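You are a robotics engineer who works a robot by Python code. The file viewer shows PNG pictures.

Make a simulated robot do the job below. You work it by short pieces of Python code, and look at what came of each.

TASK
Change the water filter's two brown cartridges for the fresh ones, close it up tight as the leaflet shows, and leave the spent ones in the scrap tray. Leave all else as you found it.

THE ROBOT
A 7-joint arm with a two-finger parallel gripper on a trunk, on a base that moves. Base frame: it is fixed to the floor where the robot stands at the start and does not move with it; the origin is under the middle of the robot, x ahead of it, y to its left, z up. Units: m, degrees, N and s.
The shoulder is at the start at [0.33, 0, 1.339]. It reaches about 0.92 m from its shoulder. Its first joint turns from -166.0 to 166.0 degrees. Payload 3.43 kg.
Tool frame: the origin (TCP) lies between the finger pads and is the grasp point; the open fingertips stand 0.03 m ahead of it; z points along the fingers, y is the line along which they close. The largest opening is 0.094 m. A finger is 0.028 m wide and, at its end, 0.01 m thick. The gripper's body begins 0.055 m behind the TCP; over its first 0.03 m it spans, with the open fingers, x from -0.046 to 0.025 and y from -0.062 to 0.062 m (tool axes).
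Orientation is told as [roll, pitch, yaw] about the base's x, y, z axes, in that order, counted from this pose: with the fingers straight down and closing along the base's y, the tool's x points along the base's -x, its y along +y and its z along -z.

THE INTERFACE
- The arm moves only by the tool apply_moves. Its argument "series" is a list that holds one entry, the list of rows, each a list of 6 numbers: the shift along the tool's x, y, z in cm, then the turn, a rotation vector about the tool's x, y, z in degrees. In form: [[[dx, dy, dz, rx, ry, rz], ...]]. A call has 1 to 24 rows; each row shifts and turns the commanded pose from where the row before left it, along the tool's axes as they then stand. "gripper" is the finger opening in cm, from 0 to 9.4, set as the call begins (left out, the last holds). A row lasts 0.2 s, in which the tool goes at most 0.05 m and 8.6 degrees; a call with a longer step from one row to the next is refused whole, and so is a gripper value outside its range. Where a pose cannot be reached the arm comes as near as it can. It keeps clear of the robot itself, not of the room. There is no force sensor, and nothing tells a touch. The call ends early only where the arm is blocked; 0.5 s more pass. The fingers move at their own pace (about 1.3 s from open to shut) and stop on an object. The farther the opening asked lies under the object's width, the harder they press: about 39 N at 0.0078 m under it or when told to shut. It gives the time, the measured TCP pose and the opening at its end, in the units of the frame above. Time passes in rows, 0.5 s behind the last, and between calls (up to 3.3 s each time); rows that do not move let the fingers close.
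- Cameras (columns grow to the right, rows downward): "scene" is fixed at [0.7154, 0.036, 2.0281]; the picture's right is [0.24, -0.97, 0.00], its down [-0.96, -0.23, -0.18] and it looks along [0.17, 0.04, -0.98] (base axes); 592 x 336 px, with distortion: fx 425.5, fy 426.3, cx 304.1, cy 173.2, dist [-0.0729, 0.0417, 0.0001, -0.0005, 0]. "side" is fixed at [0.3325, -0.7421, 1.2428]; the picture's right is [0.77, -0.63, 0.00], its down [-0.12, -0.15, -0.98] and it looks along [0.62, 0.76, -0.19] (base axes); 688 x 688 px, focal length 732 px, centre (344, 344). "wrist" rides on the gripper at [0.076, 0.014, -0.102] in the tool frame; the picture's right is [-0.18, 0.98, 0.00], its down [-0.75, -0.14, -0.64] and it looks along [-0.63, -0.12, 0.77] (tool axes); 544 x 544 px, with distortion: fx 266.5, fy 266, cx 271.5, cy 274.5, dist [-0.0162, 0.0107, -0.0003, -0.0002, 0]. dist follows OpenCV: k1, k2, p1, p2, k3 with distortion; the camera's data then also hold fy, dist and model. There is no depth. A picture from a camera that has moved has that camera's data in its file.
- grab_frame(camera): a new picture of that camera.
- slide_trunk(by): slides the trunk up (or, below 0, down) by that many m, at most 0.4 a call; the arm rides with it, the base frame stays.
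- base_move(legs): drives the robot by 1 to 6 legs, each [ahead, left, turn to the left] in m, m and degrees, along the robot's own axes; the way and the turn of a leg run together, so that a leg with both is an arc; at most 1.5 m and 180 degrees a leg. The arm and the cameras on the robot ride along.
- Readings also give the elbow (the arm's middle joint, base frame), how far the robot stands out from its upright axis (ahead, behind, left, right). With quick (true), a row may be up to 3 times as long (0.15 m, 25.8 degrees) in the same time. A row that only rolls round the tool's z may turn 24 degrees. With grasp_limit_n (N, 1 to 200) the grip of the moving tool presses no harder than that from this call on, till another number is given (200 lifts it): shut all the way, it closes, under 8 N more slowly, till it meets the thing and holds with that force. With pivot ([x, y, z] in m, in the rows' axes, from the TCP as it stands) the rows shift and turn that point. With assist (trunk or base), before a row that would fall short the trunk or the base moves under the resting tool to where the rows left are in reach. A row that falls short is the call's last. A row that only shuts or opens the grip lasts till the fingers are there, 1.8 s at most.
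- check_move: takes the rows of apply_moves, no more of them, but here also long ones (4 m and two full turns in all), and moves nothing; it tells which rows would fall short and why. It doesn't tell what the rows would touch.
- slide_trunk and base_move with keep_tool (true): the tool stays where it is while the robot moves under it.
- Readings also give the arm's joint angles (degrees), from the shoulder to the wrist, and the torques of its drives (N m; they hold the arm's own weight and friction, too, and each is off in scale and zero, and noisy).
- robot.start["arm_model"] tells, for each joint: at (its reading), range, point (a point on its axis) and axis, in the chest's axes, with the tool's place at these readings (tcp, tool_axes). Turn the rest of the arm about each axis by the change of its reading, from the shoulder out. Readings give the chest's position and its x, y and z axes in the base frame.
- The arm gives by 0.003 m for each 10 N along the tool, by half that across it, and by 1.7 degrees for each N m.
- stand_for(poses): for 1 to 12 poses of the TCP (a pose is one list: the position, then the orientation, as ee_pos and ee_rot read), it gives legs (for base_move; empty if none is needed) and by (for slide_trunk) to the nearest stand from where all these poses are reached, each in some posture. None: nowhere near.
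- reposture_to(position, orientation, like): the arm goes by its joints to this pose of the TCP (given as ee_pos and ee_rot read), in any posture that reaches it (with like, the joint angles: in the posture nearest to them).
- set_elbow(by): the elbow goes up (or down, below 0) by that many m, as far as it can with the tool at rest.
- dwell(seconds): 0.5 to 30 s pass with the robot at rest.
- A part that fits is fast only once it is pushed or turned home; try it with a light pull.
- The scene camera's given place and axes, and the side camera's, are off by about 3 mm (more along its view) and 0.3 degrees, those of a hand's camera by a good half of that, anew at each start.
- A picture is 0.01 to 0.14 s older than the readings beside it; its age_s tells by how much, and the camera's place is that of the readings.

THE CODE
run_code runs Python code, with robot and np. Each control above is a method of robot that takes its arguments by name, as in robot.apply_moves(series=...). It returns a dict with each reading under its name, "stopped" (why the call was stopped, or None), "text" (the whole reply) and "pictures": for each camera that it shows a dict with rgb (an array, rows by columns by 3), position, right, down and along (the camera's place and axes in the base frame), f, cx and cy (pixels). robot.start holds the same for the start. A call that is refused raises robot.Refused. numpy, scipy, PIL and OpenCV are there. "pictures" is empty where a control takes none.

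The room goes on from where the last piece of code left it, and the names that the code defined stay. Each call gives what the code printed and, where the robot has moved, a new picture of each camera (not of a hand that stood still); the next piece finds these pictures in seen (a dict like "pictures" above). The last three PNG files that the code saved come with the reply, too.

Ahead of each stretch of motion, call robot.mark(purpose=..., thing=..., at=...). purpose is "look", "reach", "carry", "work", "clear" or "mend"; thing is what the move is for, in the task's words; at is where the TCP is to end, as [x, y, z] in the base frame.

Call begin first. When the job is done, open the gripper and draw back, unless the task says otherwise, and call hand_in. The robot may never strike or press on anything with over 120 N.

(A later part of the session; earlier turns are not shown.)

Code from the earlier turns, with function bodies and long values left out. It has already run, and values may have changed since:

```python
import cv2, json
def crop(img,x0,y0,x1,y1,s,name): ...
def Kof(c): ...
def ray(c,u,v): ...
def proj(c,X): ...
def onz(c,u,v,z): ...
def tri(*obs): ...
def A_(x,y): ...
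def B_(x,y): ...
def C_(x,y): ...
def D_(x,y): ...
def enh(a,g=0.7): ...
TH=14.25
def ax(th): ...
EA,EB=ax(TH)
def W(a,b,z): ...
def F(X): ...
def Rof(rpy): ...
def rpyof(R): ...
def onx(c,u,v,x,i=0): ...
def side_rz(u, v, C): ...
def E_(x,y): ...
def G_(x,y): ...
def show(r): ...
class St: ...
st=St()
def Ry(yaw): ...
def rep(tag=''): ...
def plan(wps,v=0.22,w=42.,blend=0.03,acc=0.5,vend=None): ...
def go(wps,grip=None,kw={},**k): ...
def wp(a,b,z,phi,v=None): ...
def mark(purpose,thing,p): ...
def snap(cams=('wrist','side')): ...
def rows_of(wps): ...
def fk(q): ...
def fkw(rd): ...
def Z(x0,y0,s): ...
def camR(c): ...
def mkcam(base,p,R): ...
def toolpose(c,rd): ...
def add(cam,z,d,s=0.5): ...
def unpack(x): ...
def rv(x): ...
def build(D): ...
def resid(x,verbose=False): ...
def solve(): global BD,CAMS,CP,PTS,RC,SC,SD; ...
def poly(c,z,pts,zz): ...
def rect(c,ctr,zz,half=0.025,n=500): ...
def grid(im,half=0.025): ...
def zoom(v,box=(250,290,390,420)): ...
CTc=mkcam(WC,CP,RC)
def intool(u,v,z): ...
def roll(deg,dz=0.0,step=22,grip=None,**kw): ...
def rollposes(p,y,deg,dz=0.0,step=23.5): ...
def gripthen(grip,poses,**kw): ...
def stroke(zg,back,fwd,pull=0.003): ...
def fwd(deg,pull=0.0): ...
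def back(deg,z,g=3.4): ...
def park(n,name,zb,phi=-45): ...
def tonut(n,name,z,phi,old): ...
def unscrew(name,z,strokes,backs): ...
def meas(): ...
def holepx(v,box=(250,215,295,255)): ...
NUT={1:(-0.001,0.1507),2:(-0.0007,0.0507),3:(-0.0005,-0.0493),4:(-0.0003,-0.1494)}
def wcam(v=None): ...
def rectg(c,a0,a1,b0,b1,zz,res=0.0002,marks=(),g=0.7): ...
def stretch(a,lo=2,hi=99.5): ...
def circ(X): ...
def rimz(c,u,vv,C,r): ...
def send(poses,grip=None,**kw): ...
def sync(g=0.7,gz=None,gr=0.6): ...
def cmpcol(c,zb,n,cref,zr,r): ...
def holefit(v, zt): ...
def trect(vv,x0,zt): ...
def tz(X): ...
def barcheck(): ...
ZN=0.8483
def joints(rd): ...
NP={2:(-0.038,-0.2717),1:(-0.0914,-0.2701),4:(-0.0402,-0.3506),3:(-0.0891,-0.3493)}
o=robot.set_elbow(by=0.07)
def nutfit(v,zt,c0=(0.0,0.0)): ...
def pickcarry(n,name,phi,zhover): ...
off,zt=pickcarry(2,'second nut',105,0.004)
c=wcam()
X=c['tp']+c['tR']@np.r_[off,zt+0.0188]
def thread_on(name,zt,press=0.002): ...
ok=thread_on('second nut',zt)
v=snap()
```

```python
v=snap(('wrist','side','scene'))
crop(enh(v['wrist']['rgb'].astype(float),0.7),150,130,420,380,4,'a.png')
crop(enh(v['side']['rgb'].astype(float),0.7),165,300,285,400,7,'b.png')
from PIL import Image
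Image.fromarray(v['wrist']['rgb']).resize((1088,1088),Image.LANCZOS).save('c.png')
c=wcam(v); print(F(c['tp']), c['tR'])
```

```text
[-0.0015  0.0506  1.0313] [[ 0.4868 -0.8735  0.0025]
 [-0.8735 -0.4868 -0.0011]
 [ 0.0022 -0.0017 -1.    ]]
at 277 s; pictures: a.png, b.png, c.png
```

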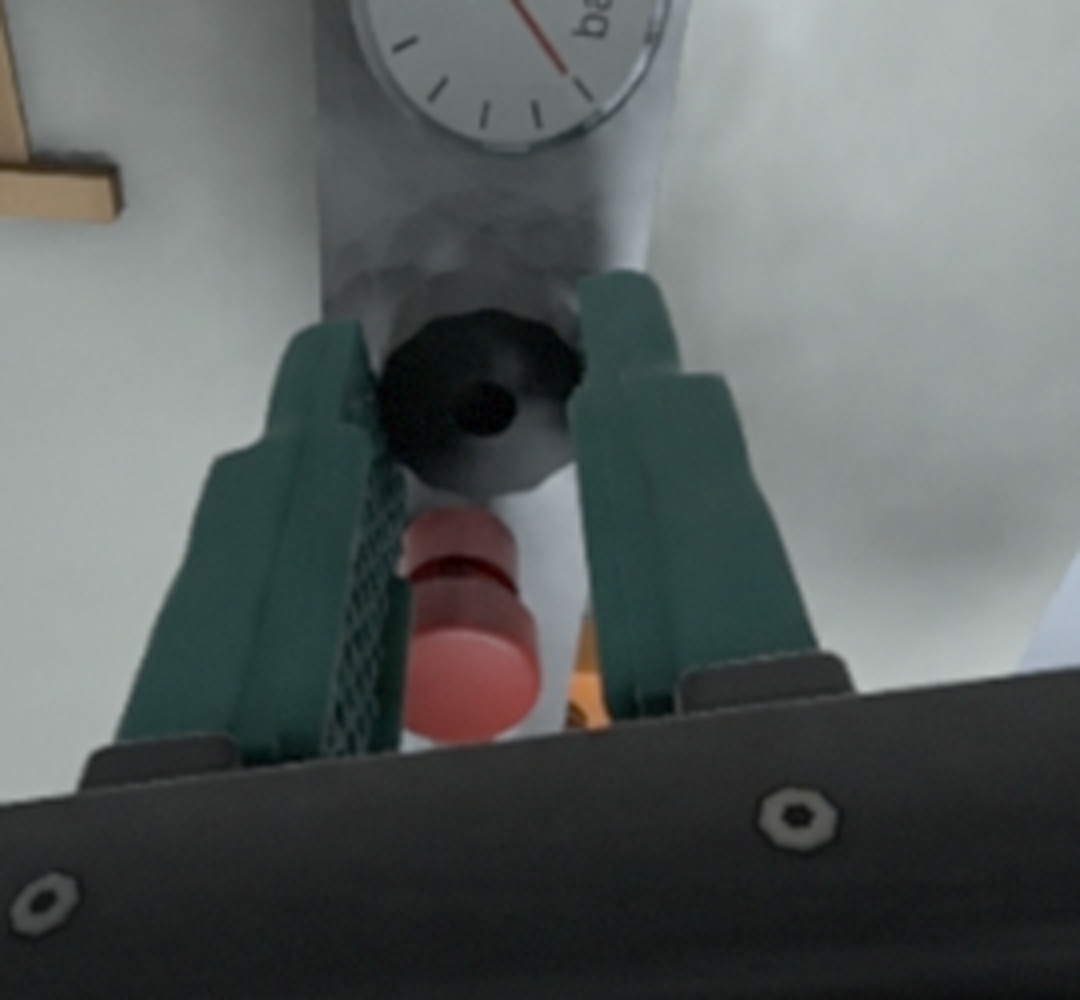

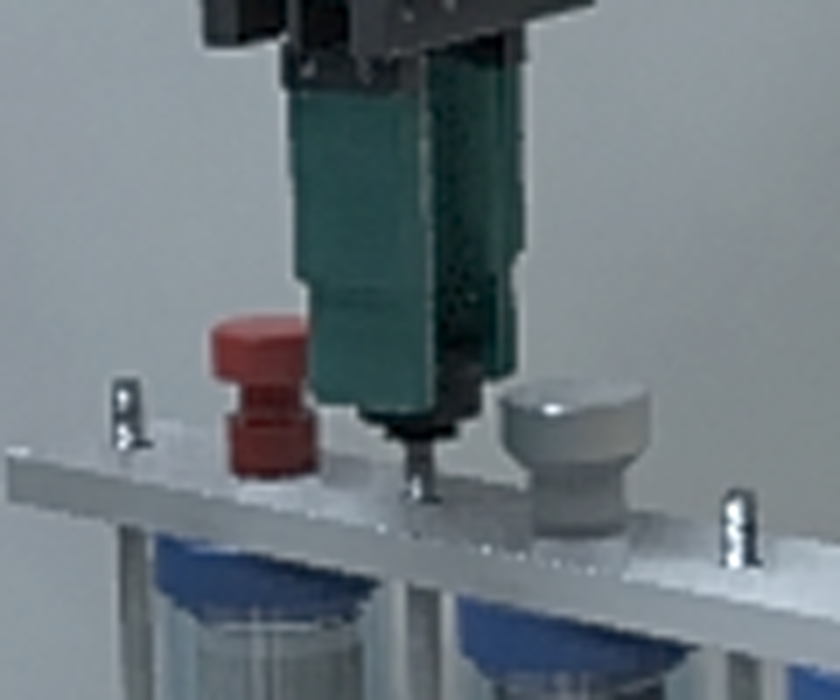

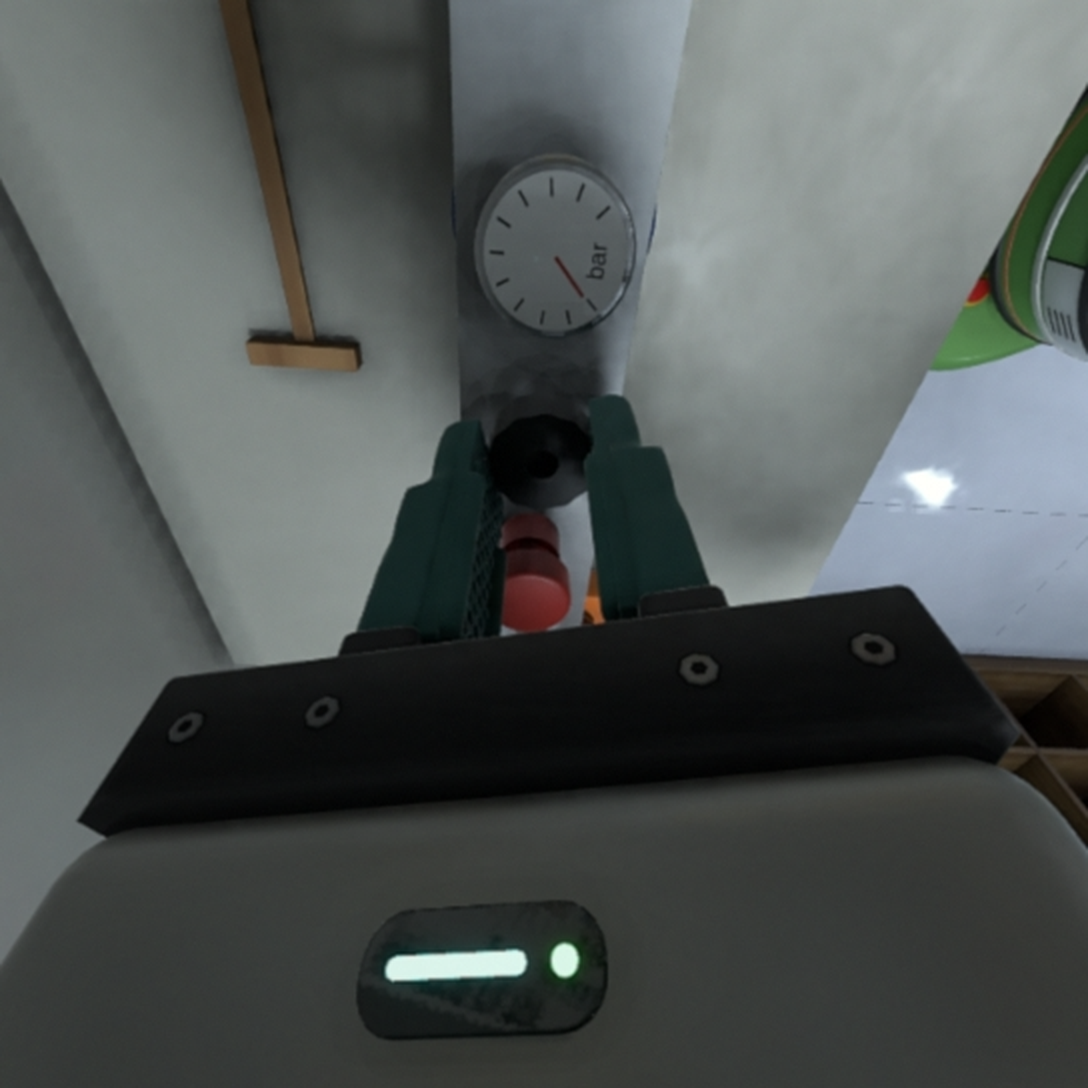

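```python
for i,v in enumerate(st.views):
    p,y=v['cmd']; f=F(p)
    if abs(f[1]-0.05)<0.02 and f[2]>0.99: print(i,f,round(y-TH,1),F(np.array(v['read']['ee_pos'])),v['read']['finger_gap'],v['read']['clock'],list(v.keys()))
print()
for p,y,o in st.log:
    f=F(p)
    if abs(f[1]-0.05)<0.01 and f[2]>0.99 and abs(f[0])<0.01: print(o['clock'],f,round(y-TH,1),F(np.array(o['ee_pos'])),o['ee_rot'],o['finger_gap'],o['joint torques'])
```

```text
16 [-0.0007  0.0515  1.015 ] -195.0 [0.0009 0.0503 1.0172] 0.0352 90.3 ['wrist', 'side', 'cmd', 'read']
17 [-0.0007  0.0515  1.0218] 75.0 [0.     0.0505 1.024 ] 0.0269 116.5 ['wrist', 'side', 'cmd', 'read']
75 [-0.0012  0.051   1.037 ] 105.0 [-0.001   0.051   1.0385] 0.0271 276.4 ['wrist', 'side', 'cmd', 'read']
76 [-0.0014  0.0512  1.0285] 104.9 [-0.0015  0.0502  1.0312] 0.0271 277.2 ['wrist', 'side', 'cmd', 'read']
77 [-0.0014  0.0512  1.0285] 104.9 [-0.0015  0.0502  1.0312] 0.0271 277.2 ['wrist', 'side', 'scene', 'cmd', 'read']

90.3 [-0.0007  0.0515  1.015 ] -195.0 [0.0009 0.0503 1.0172] [0.0, 0.0, 179.1] 0.0352 [-0.54, 17.51, -10.31, 2.41, -0.99, 0.26, 0.08]
94.2 [-0.0007  0.0515  1.016 ] 105.0 [0.0003 0.0496 1.018 ] [0.2, 0.2, 119.3] 0.0272 [-1.89, 17.92, -11.29, 2.95, -0.17, 0.1, 0.04]
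98.0 [-0.0007  0.0515  1.0154] -195.0 [0.0006 0.0519 1.0183] [-0.1, -0.1, 178.8] 0.034 [-0.33, 17.9, -10.16, 2.68, -1.02, 0.21, 0.06]
101.7 [-0.0007  0.0515  1.0164] 75.0 [-0.001   0.0509  1.0181] [0.1, 0.4, 89.0] 0.0271 [-1.5, 17.79, -10.47, 3.2, 0.14, 0.25, 0.05]
105.4 [-0.0007  0.0515  1.0164] -195.0 [0.     0.0492 1.0181] [-0.1, -0.1, 178.9] 0.034 [-0.81, 18.65, -10.76, 1.88, -1.12, 0.08, 0.02]
109.0 [-0.0007  0.0515  1.0173] 75.0 [-0.0002  0.0502  1.0206] [0.2, 0.6, 89.1] 0.0271 [-1.7, 18.45, -11.57, 2.52, 0.19, 0.78, 0.1]
112.8 [-0.0007  0.0515  1.0173] -195.0 [0.0018 0.0496 1.0212] [-0.2, 0.2, 179.0] 0.0342 [-0.54, 18.27, -10.0, 2.13, -1.09, 0.17, 0.04]
116.5 [-0.0007  0.0515  1.0218] 75.0 [0.     0.0505 1.024 ] [0.4, 0.2, 89.1] 0.0269 [-0.35, 17.15, -10.63, 3.34, -0.42, 0.64, 0.03]
276.4 [-0.0012  0.051   1.037 ] 105.0 [-0.001   0.051   1.0385] [0.0, 0.2, 119.1] 0.0271 [-0.83, 16.87, -10.03, 2.95, -0.92, 0.25, 0.09]
277.2 [-0.0014  0.0512  1.0285] 104.9 [-0.0015  0.0502  1.0312] [-0.1, 0.2, 119.1] 0.0271 [0.34, 15.45, -8.41, 2.92, -0.83, 0.33, -0.01]
at 277 s; pictures: none, as the robot has not moved
```

```python
ims=[]
for i in (17,75,77):
    c=wcam(st.views[i]); print(i,F(c['tp']))
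    ims.append(rectg(c,-0.03,0.03,-0.025,0.07,1.010,0.0002,marks=[(0,0.0007,0.0165)]))
Image.fromarray(np.hstack([np.vstack([im]) for im in ims[:2]])).save('a.png')
Image.fromarray(np.vstack(ims)).resize((950,1800)).save('b.png')
ims=[]
for i in (16,17,75,77):
    im=enh(st.views[i]['side']['rgb'].astype(float),0.7)[330:385,200:255]
    ims.append(cv2.resize(im,None,fx=10,fy=10,interpolation=cv2.INTER_CUBIC))
Image.fromarray(np.vstack([np.hstack(ims[:2]),np.hstack(ims[2:])])).save('c.png')
```

```text
17 [0.0002 0.0509 1.0245]
75 [-0.0014  0.0513  1.0384]
77 [-0.0015  0.0506  1.0313]
at 277 s; pictures: a.png, b.png, c.png
```

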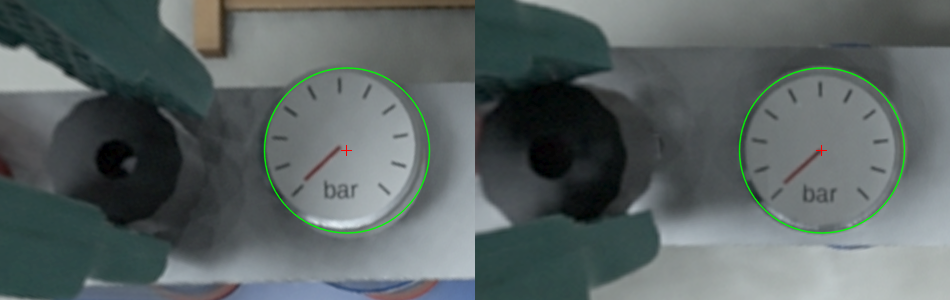

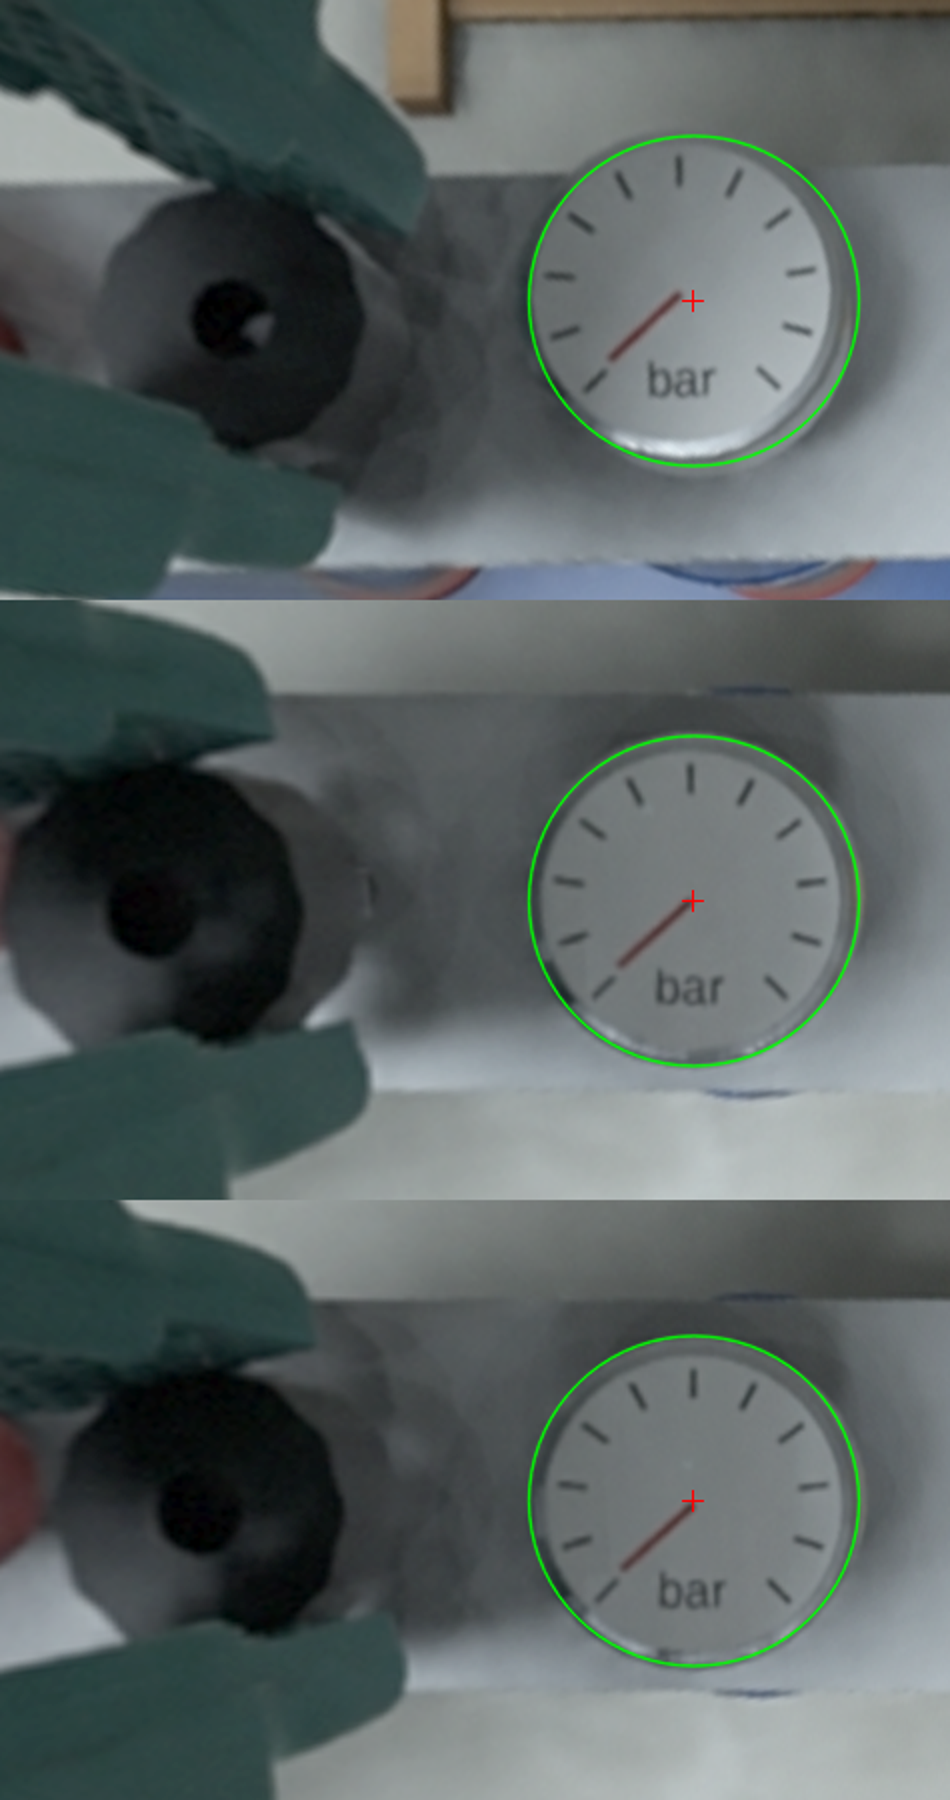

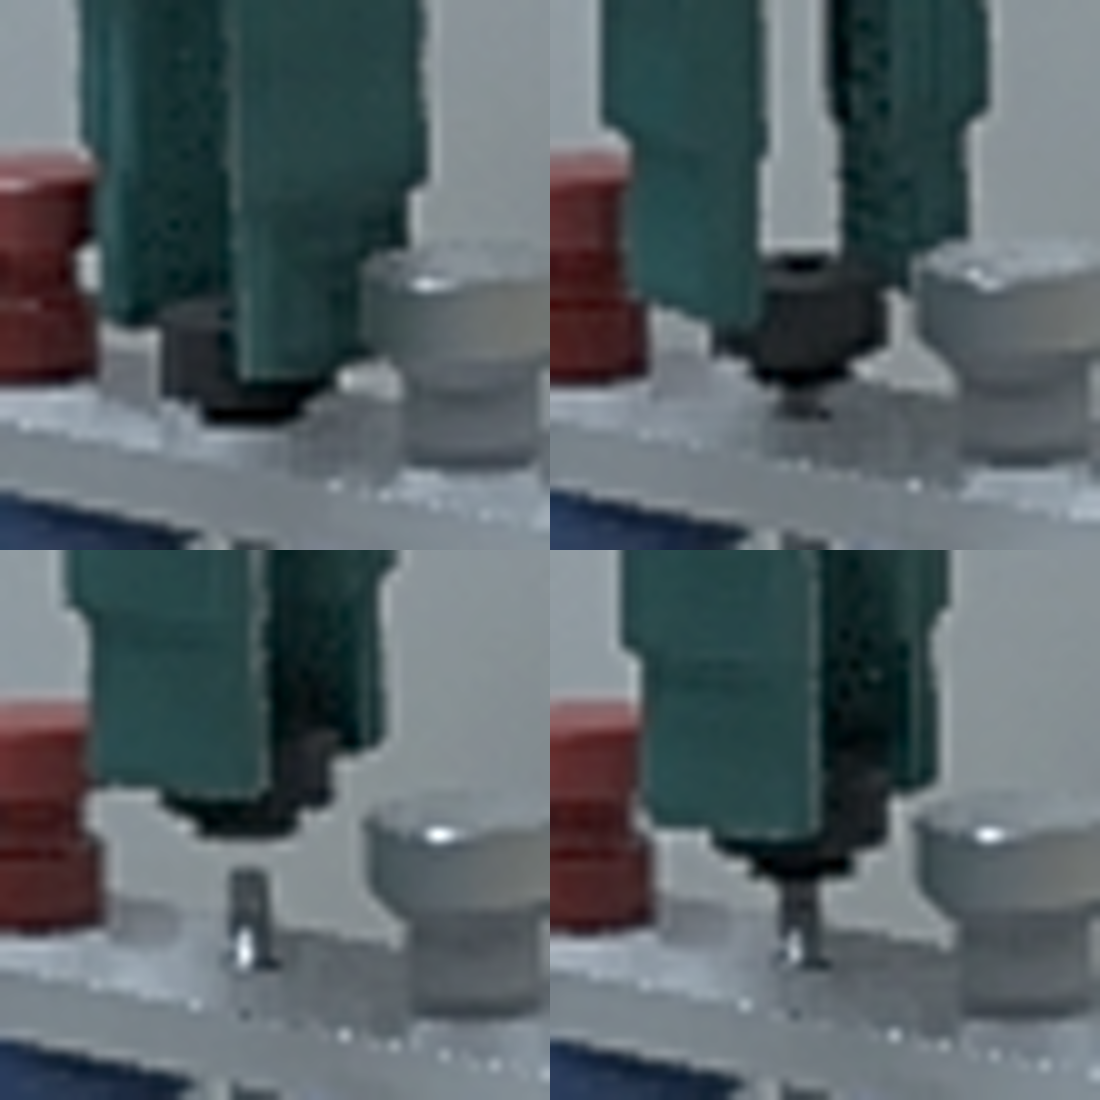

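```python
ph=st.yaw-TH
mark('work','second nut',W(-0.0004,0.0511,1.016))
go([wp(-0.0008,0.0512,1.031,ph,0.015),wp(-0.0003,0.0511,1.031,ph,0.01),wp(-0.0003,0.0511,1.027,ph,0.015)],blend=[0.0002,0.0002])
e=st.last['ee_pos'][2]-st.p[2]
if e<0.0025:
    go([wp(-0.0003,0.0511,1.0155,ph,0.025)])
v=snap(); zoom(v,(165,300,285,400))
```

```text
3 rows t 278.0 cmd [-0.0003  0.0511  1.027 ] phi 104.9 err(mm) [-0.7 -1.   4.1] rp [0.0, 0.1] dyaw 0.0 gap 0.0271 q7 -149.1 tq [0.75, 14.78, -7.61, 2.38, -0.59, 0.6, 0.1]
at 278 s; pictures: scene, wrist, side, a.png, b.png
```

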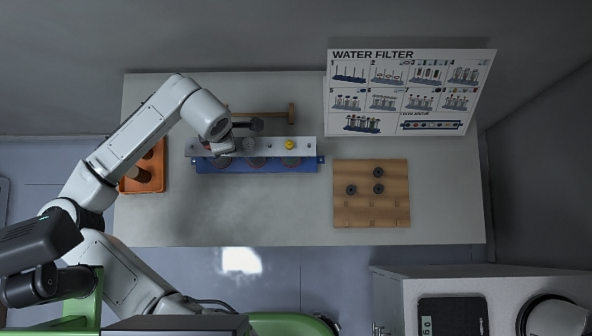

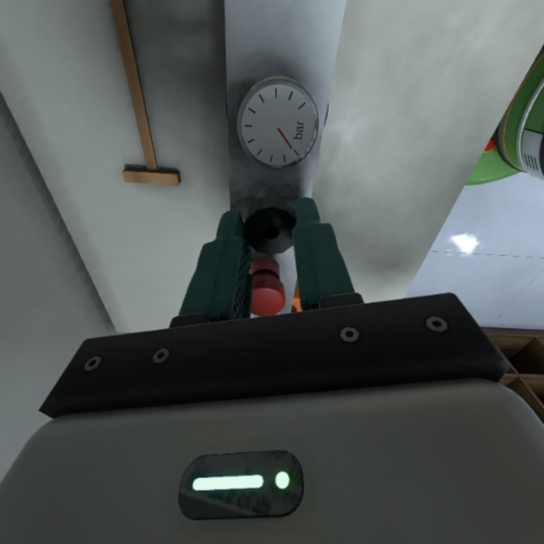

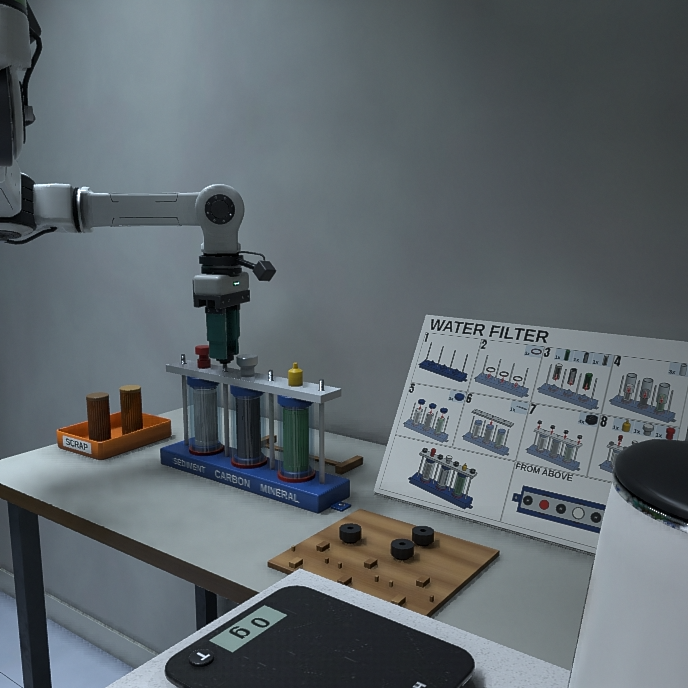

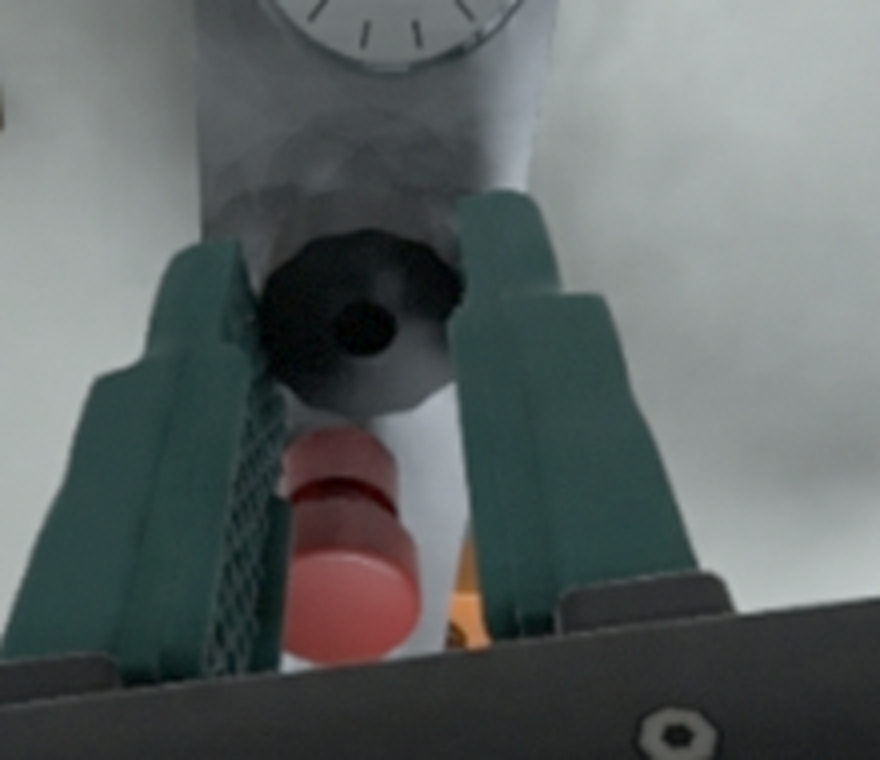

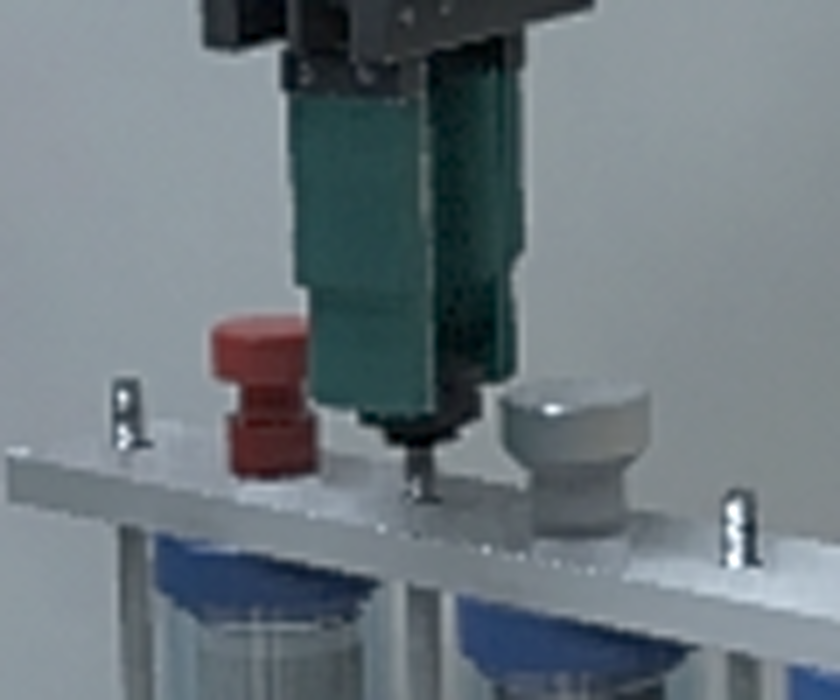

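```python
for i in range(64,len(st.views)):
    v=st.views[i]; p,y=v['cmd']; print(i,F(p),round(y-TH,1),v['read']['finger_gap'],v['read']['clock'])
```

```text
64 [0.0001 0.0014 1.0295] -90.0 0.0497 257.3
65 [-0.0001  0.0018  0.9945] -90.1 0.0497 259.9
66 [-0.0001  0.0007  0.9945] -90.0 0.0497 262.0
67 [-0.0004  0.001   1.0055] -89.8 0.0491 262.9
68 [-0.      0.0008  1.005 ] -89.9 0.0491 263.4
69 [0.0002 0.0007 1.0045] -90.0 0.0491 263.7
70 [0.0002 0.0007 0.9945] -90.0 0.0493 264.8
71 [0.0002 0.0007 0.9945] -90.0 0.0605 265.6
72 [-0.04  -0.27   0.885] 15.0 0.0605 269.6
73 [-0.038  -0.2717  0.8483] 15.0 0.0385 271.9
74 [-0.0386 -0.2717  0.8478] 14.9 0.0271 272.7
75 [-0.0012  0.051   1.037 ] 105.0 0.0271 276.4
76 [-0.0014  0.0512  1.0285] 104.9 0.0271 277.2
77 [-0.0014  0.0512  1.0285] 104.9 0.0271 277.2
78 [-0.0003  0.0511  1.027 ] 104.9 0.0271 278.0
at 278 s; pictures: none, as the robot has not moved
```

```python
c=wcam(st.views[71]); print(F(c['tp']),F(c['position']) if 'position' in c else list(c.keys()))
im1=rectg(c,-0.025,0.025,-0.02,0.07,1.010,0.0001,marks=[(0,0.0007,0.0165)])
im2=rectg(c,-0.025,0.025,-0.02,0.07,0.9928,0.0001,marks=[(-0.0007,0.0507,0.00325)])
im3=rectg(c,-0.025,0.025,-0.02,0.07,0.9743,0.0001,marks=[(-0.0007,0.0507,0.0043)])
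Image.fromarray(np.vstack([im1,im2,im3])).save('a.png')
c=wcam(st.views[78]); print(F(c['tp']))
im1=rectg(c,-0.025,0.025,-0.02,0.07,1.010,0.0001,marks=[(0,0.0007,0.0165),(-0.0007,0.0507,0.0043)],g=0.5)
im3=rectg(c,-0.025,0.025,-0.02,0.07,0.9743,0.0001,marks=[(-0.0007,0.0507,0.0043)])
c=wcam(st.views[75]); 
im4=rectg(c,-0.025,0.025,-0.02,0.07,0.9743,0.0001,marks=[(-0.0007,0.0507,0.0043)])
Image.fromarray(np.vstack([im1,im3,im4])).save('b.png')
Image.fromarray(st.views[71]['wrist']['rgb']).resize((1088,1088),Image.LANCZOS).save('c.png')
```

```text
[0.0004 0.0018 0.9923] [0.0147 0.0741 1.0938]
[-0.0012  0.0508  1.0309]
at 278 s; pictures: a.png, b.png, c.png
```

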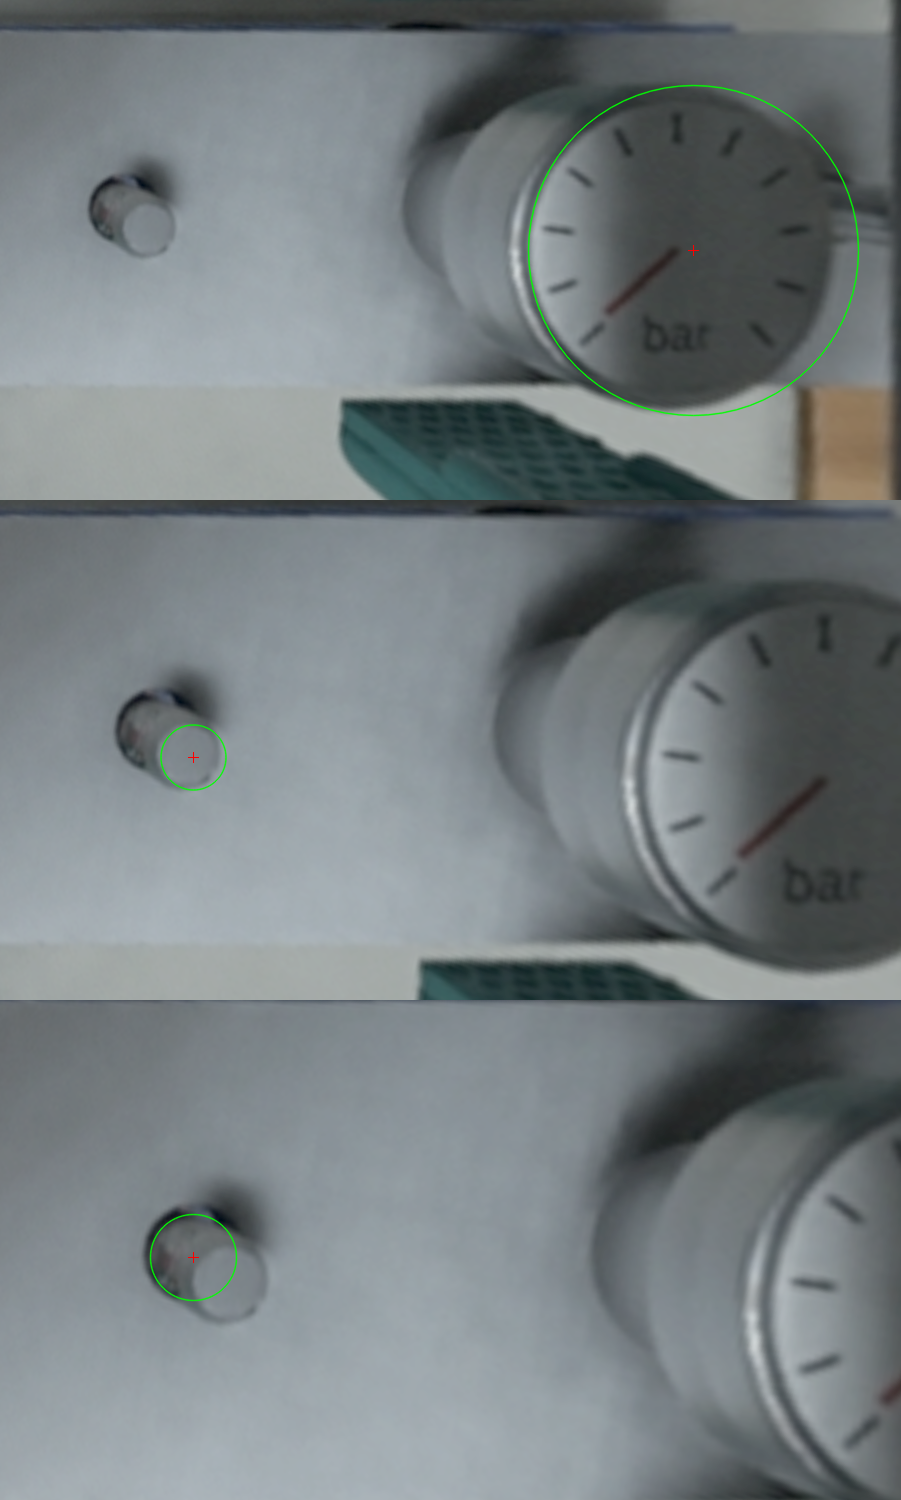

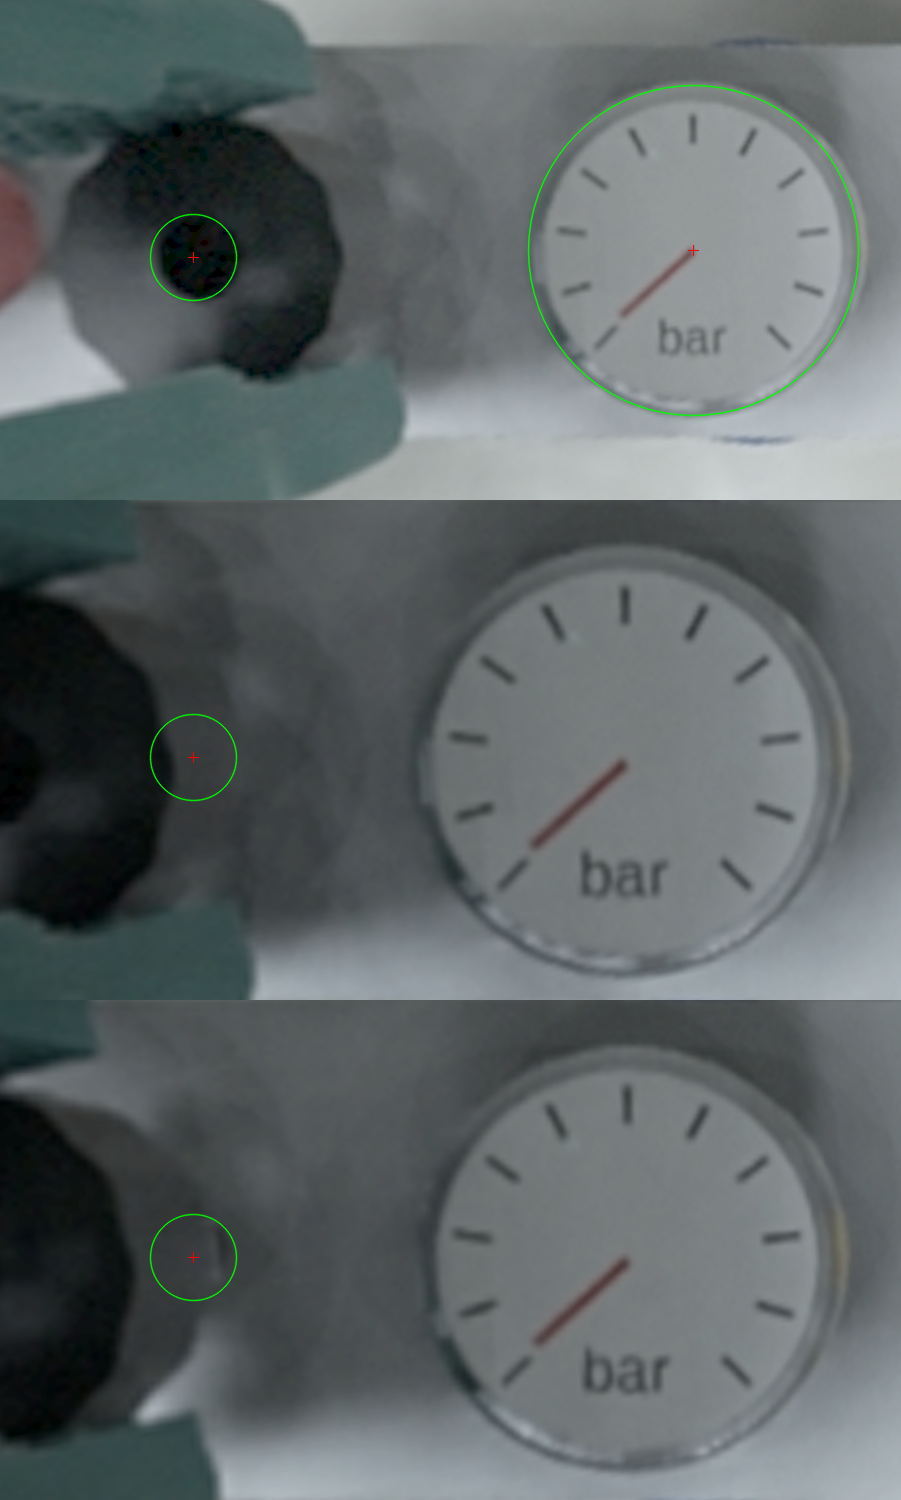

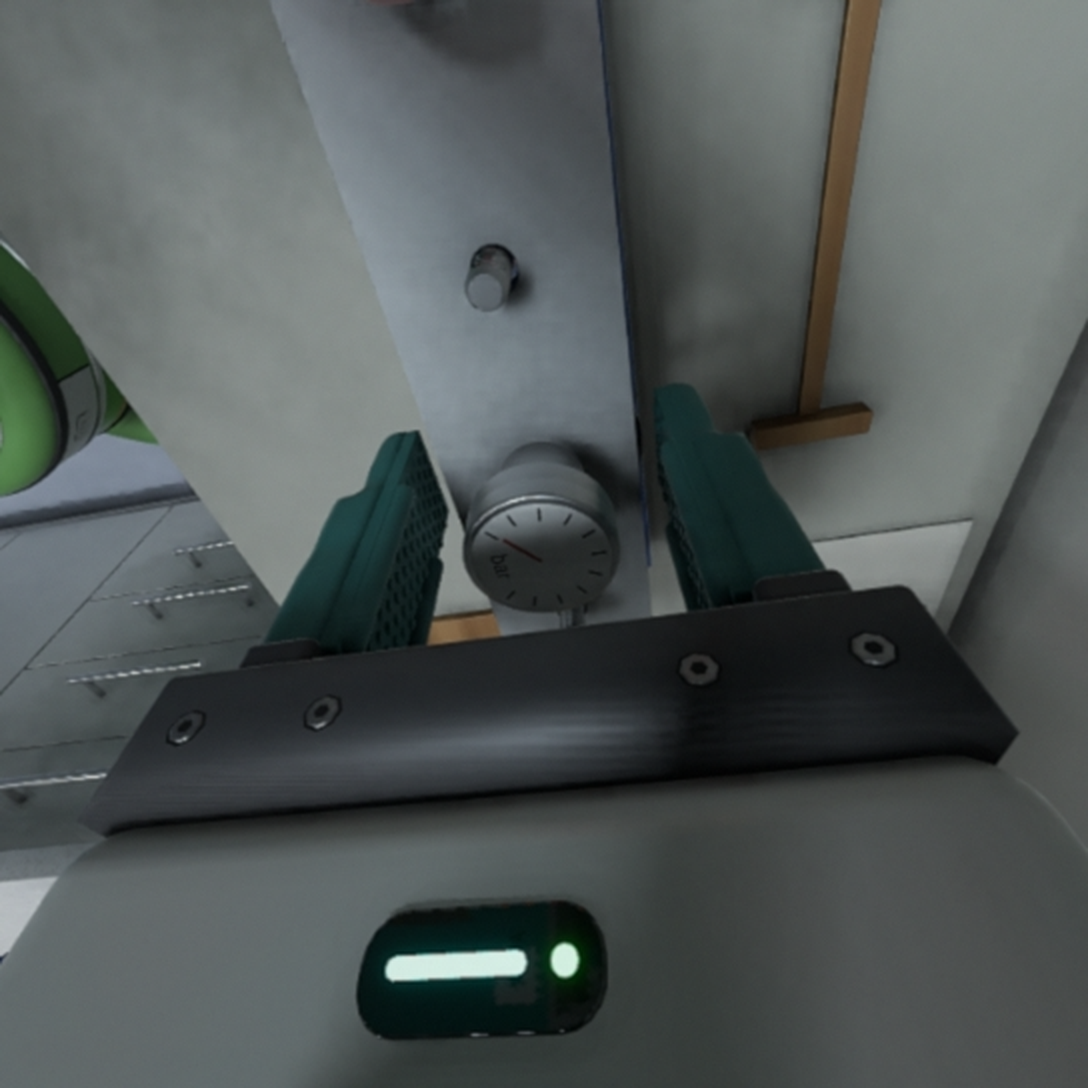

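```python
ph=st.yaw-TH
mark('work','second nut',W(-0.0004,0.0516,1.016))
ps=[(W(-0.0003,0.0511+0.0002*k,1.027+min(k,2)*0.0004),TH+ph-2.0*k) for k in range(1,7)]
send(ps); rep()
v=snap(); zoom(v,(165,300,285,400))
```

```text
t 279.6 cmd [-0.0003  0.0523  1.0278] phi 92.9 err(mm) [ 1.5 -2.1 -0.3] rp [0.3, 0.0] dyaw 0.0 gap 0.0271 q7 -137.4 tq [-0.65, 18.07, -10.29, 3.06, -1.18, 0.2, 0.11]
at 280 s; pictures: scene, wrist, side, a.png, b.png
```

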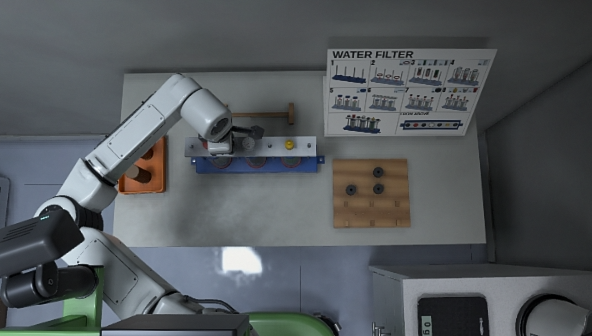

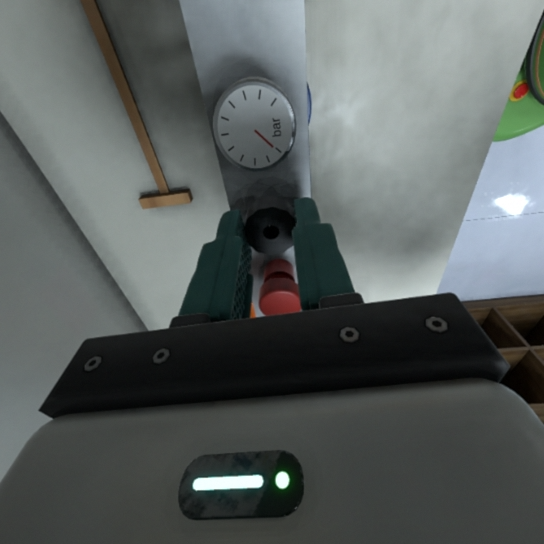

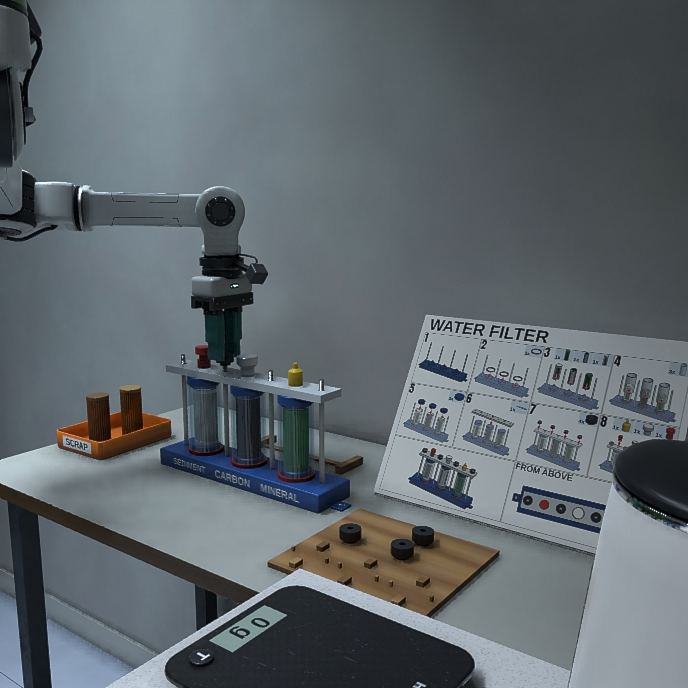

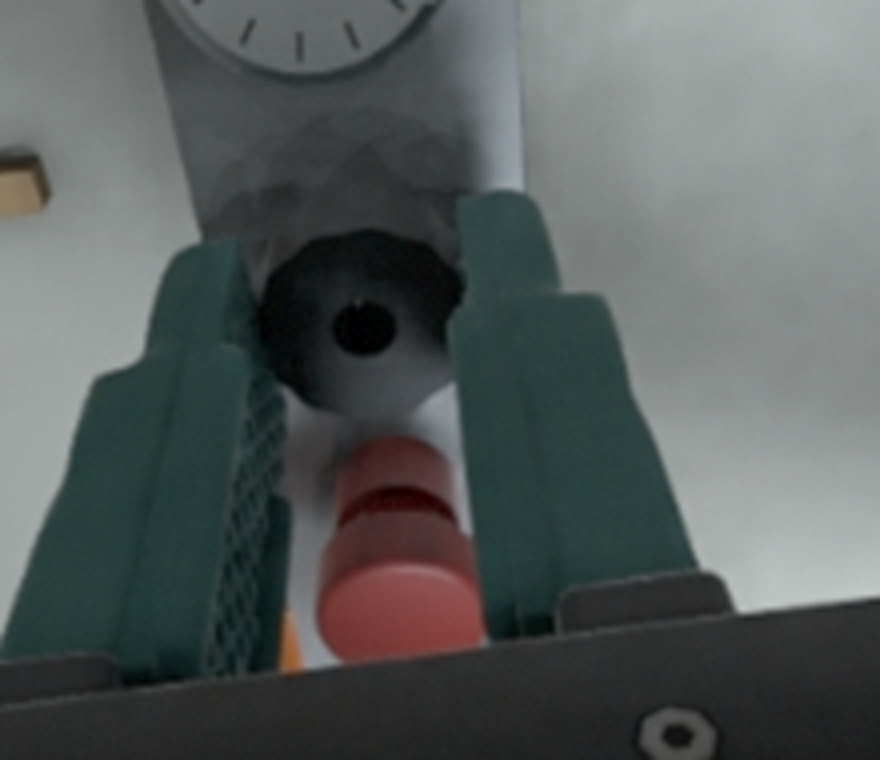

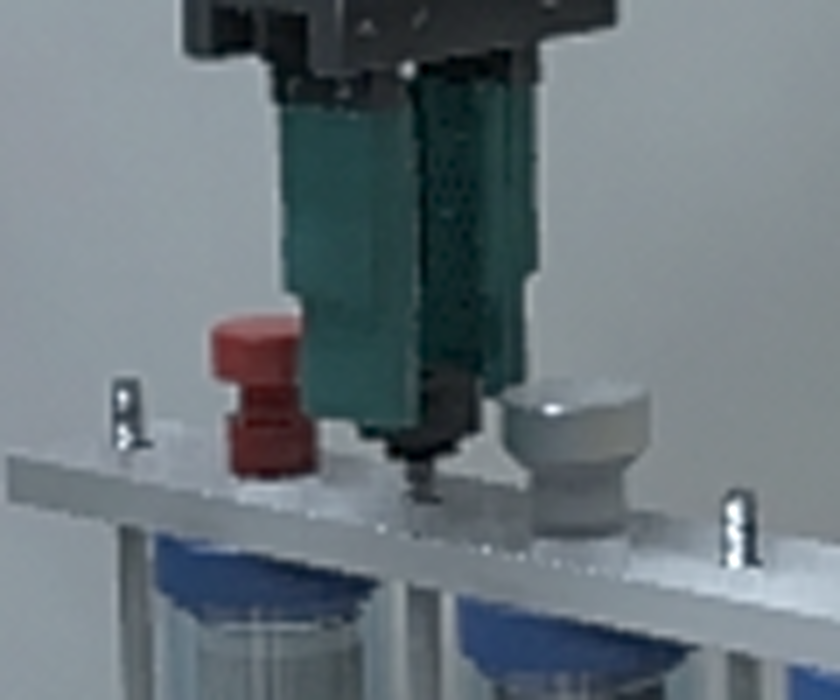

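```python
sync(0.7)
a,b,_=F(st.p); ph=st.yaw-TH
mark('work','second nut',W(a,b,1.016))
go([wp(a,b,1.0162,ph,0.025)])
v=snap(); print(F(wcam(v)['tp']))
e=st.last['ee_pos'][2]-st.p[2]
if e<0.0045:
    r=fwd(-195-ph); rep('stroke 1')
v=snap(); zoom(v,(165,300,285,400)); print(F(wcam(v)['tp']))
```

```text
sync [ 0.7 -1.4 -0.6] [-0.02  0.3   0.11]
3 rows t 280.3 cmd [0.0002 0.0513 1.0162] phi 93.0 err(mm) [-0.4  0.7  3.1] rp [0.2, 0.0] dyaw 0.2 gap 0.0271 q7 -137.2 tq [-0.45, 15.3, -8.19, 3.29, -0.73, 0.64, 0.03] 
[0.0001 0.0513 1.0187]
stroke 1 t 283.7 cmd [0.0002 0.0513 1.0152] phi -195.0 err(mm) [-0.4 -0.4  1.6] rp [0.0, -0.2] dyaw 0.5 gap 0.0271 q7 148.3 tq [-0.61, 16.15, -8.71, 0.82, -0.02, 1.07, 0.03] 
[-0.0005  0.051   1.0173]
at 284 s; pictures: scene, wrist, side, a.png, b.png
```

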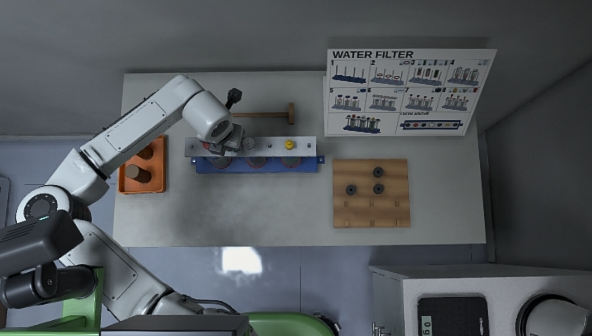

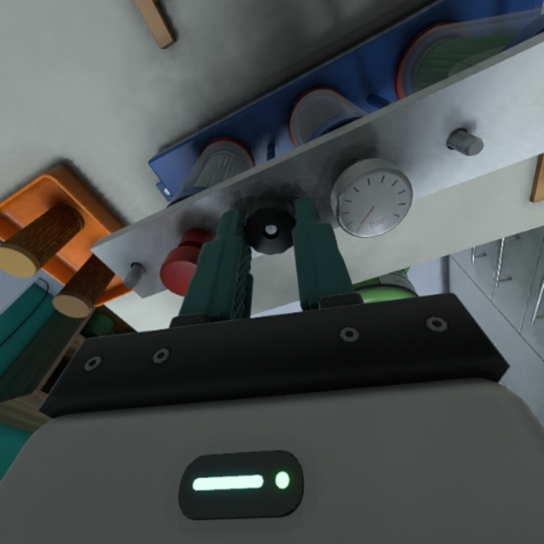

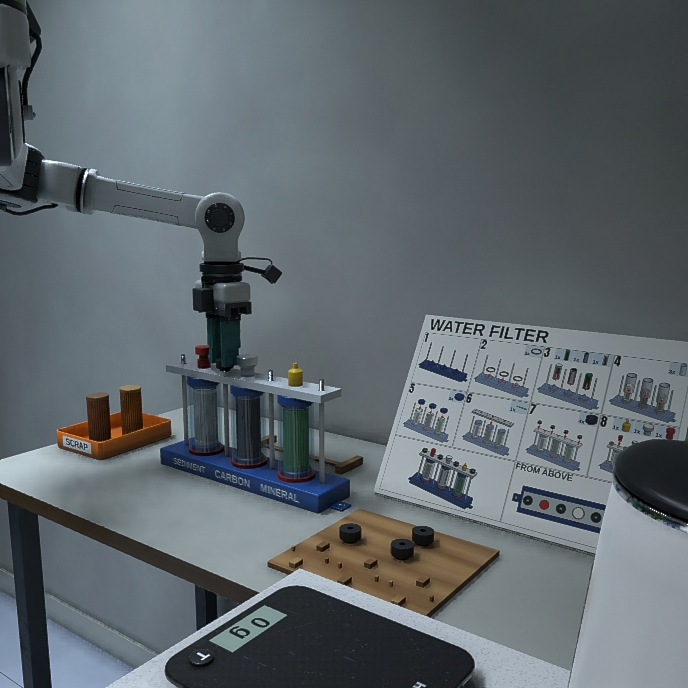

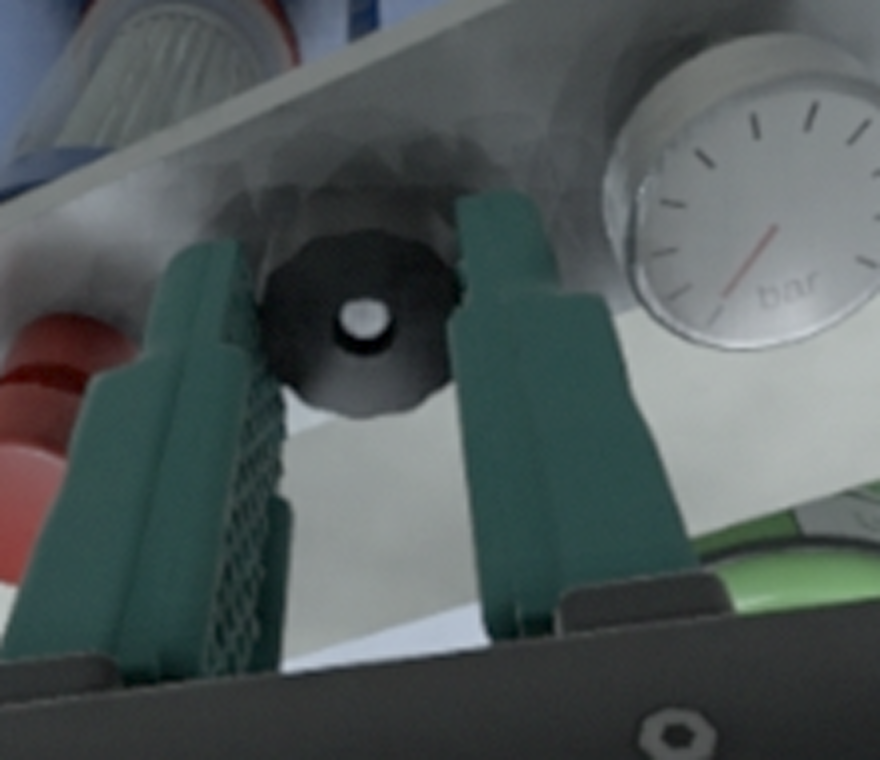

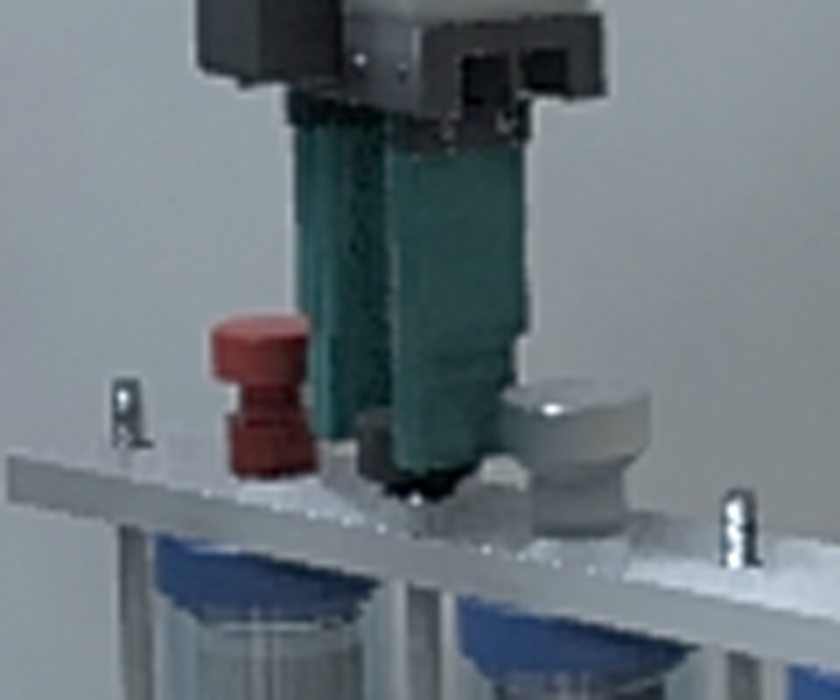

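```python
def strokes(n,deg=300,z=1.0155):
    for k in range(n):
        back(-deg,z); rep('back')
        e=np.array(st.last['ee_pos'])-st.p
        if np.hypot(e[0],e[1])>0.003 or abs(e[2])>0.004: print('drift');return False
        fwd(-deg); rep('stroke')
        v=snap(); print('   ',F(wcam(v)['tp']))
        dy=(st.last['ee_rot'][2]-st.yaw+180)%360-180
        if abs(dy)>1.2 or st.last['stopped'] or abs(st.last['joint torques'][6])>0.3: return False
    return True
print(strokes(2))
zoom(st.views[-1],(165,300,285,400))
```

```text
back t 287.3 cmd [0.0002 0.0513 1.0155] phi 105.0 err(mm) [-1.6  0.1 -0.8] rp [0.1, -0.1] dyaw 0.3 gap 0.0342 q7 -144.0 tq [-0.81, 17.05, -9.33, 4.52, -0.99, 0.04, 0.01] 
stroke t 291.4 cmd [0.0002 0.0513 1.0145] phi -195.0 err(mm) [-1.1  0.2 -0.8] rp [0.0, -0.3] dyaw -0.0 gap 0.027 q7 148.8 tq [-2.04, 18.95, -11.01, 0.55, -0.38, 0.38, 0.08] 
    [-0.0007  0.0512  1.0139]
back t 295.2 cmd [0.0002 0.0513 1.0155] phi 105.0 err(mm) [-1.3  0.2 -0.4] rp [0.0, 0.0] dyaw 0.2 gap 0.0339 q7 -143.6 tq [-0.29, 16.92, -9.29, 3.9, -0.89, 0.05, 0.06] 
stroke t 299.3 cmd [0.0002 0.0513 1.0145] phi -195.0 err(mm) [-1.7 -0.6 -0.7] rp [0.1, -0.1] dyaw -0.1 gap 0.0272 q7 148.9 tq [-1.65, 18.34, -9.69, 1.24, -0.49, -0.08, 0.1] 
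    [-0.0007  0.0505  1.0146]
True
at 299 s; pictures: scene, wrist, side, a.png, b.png
```

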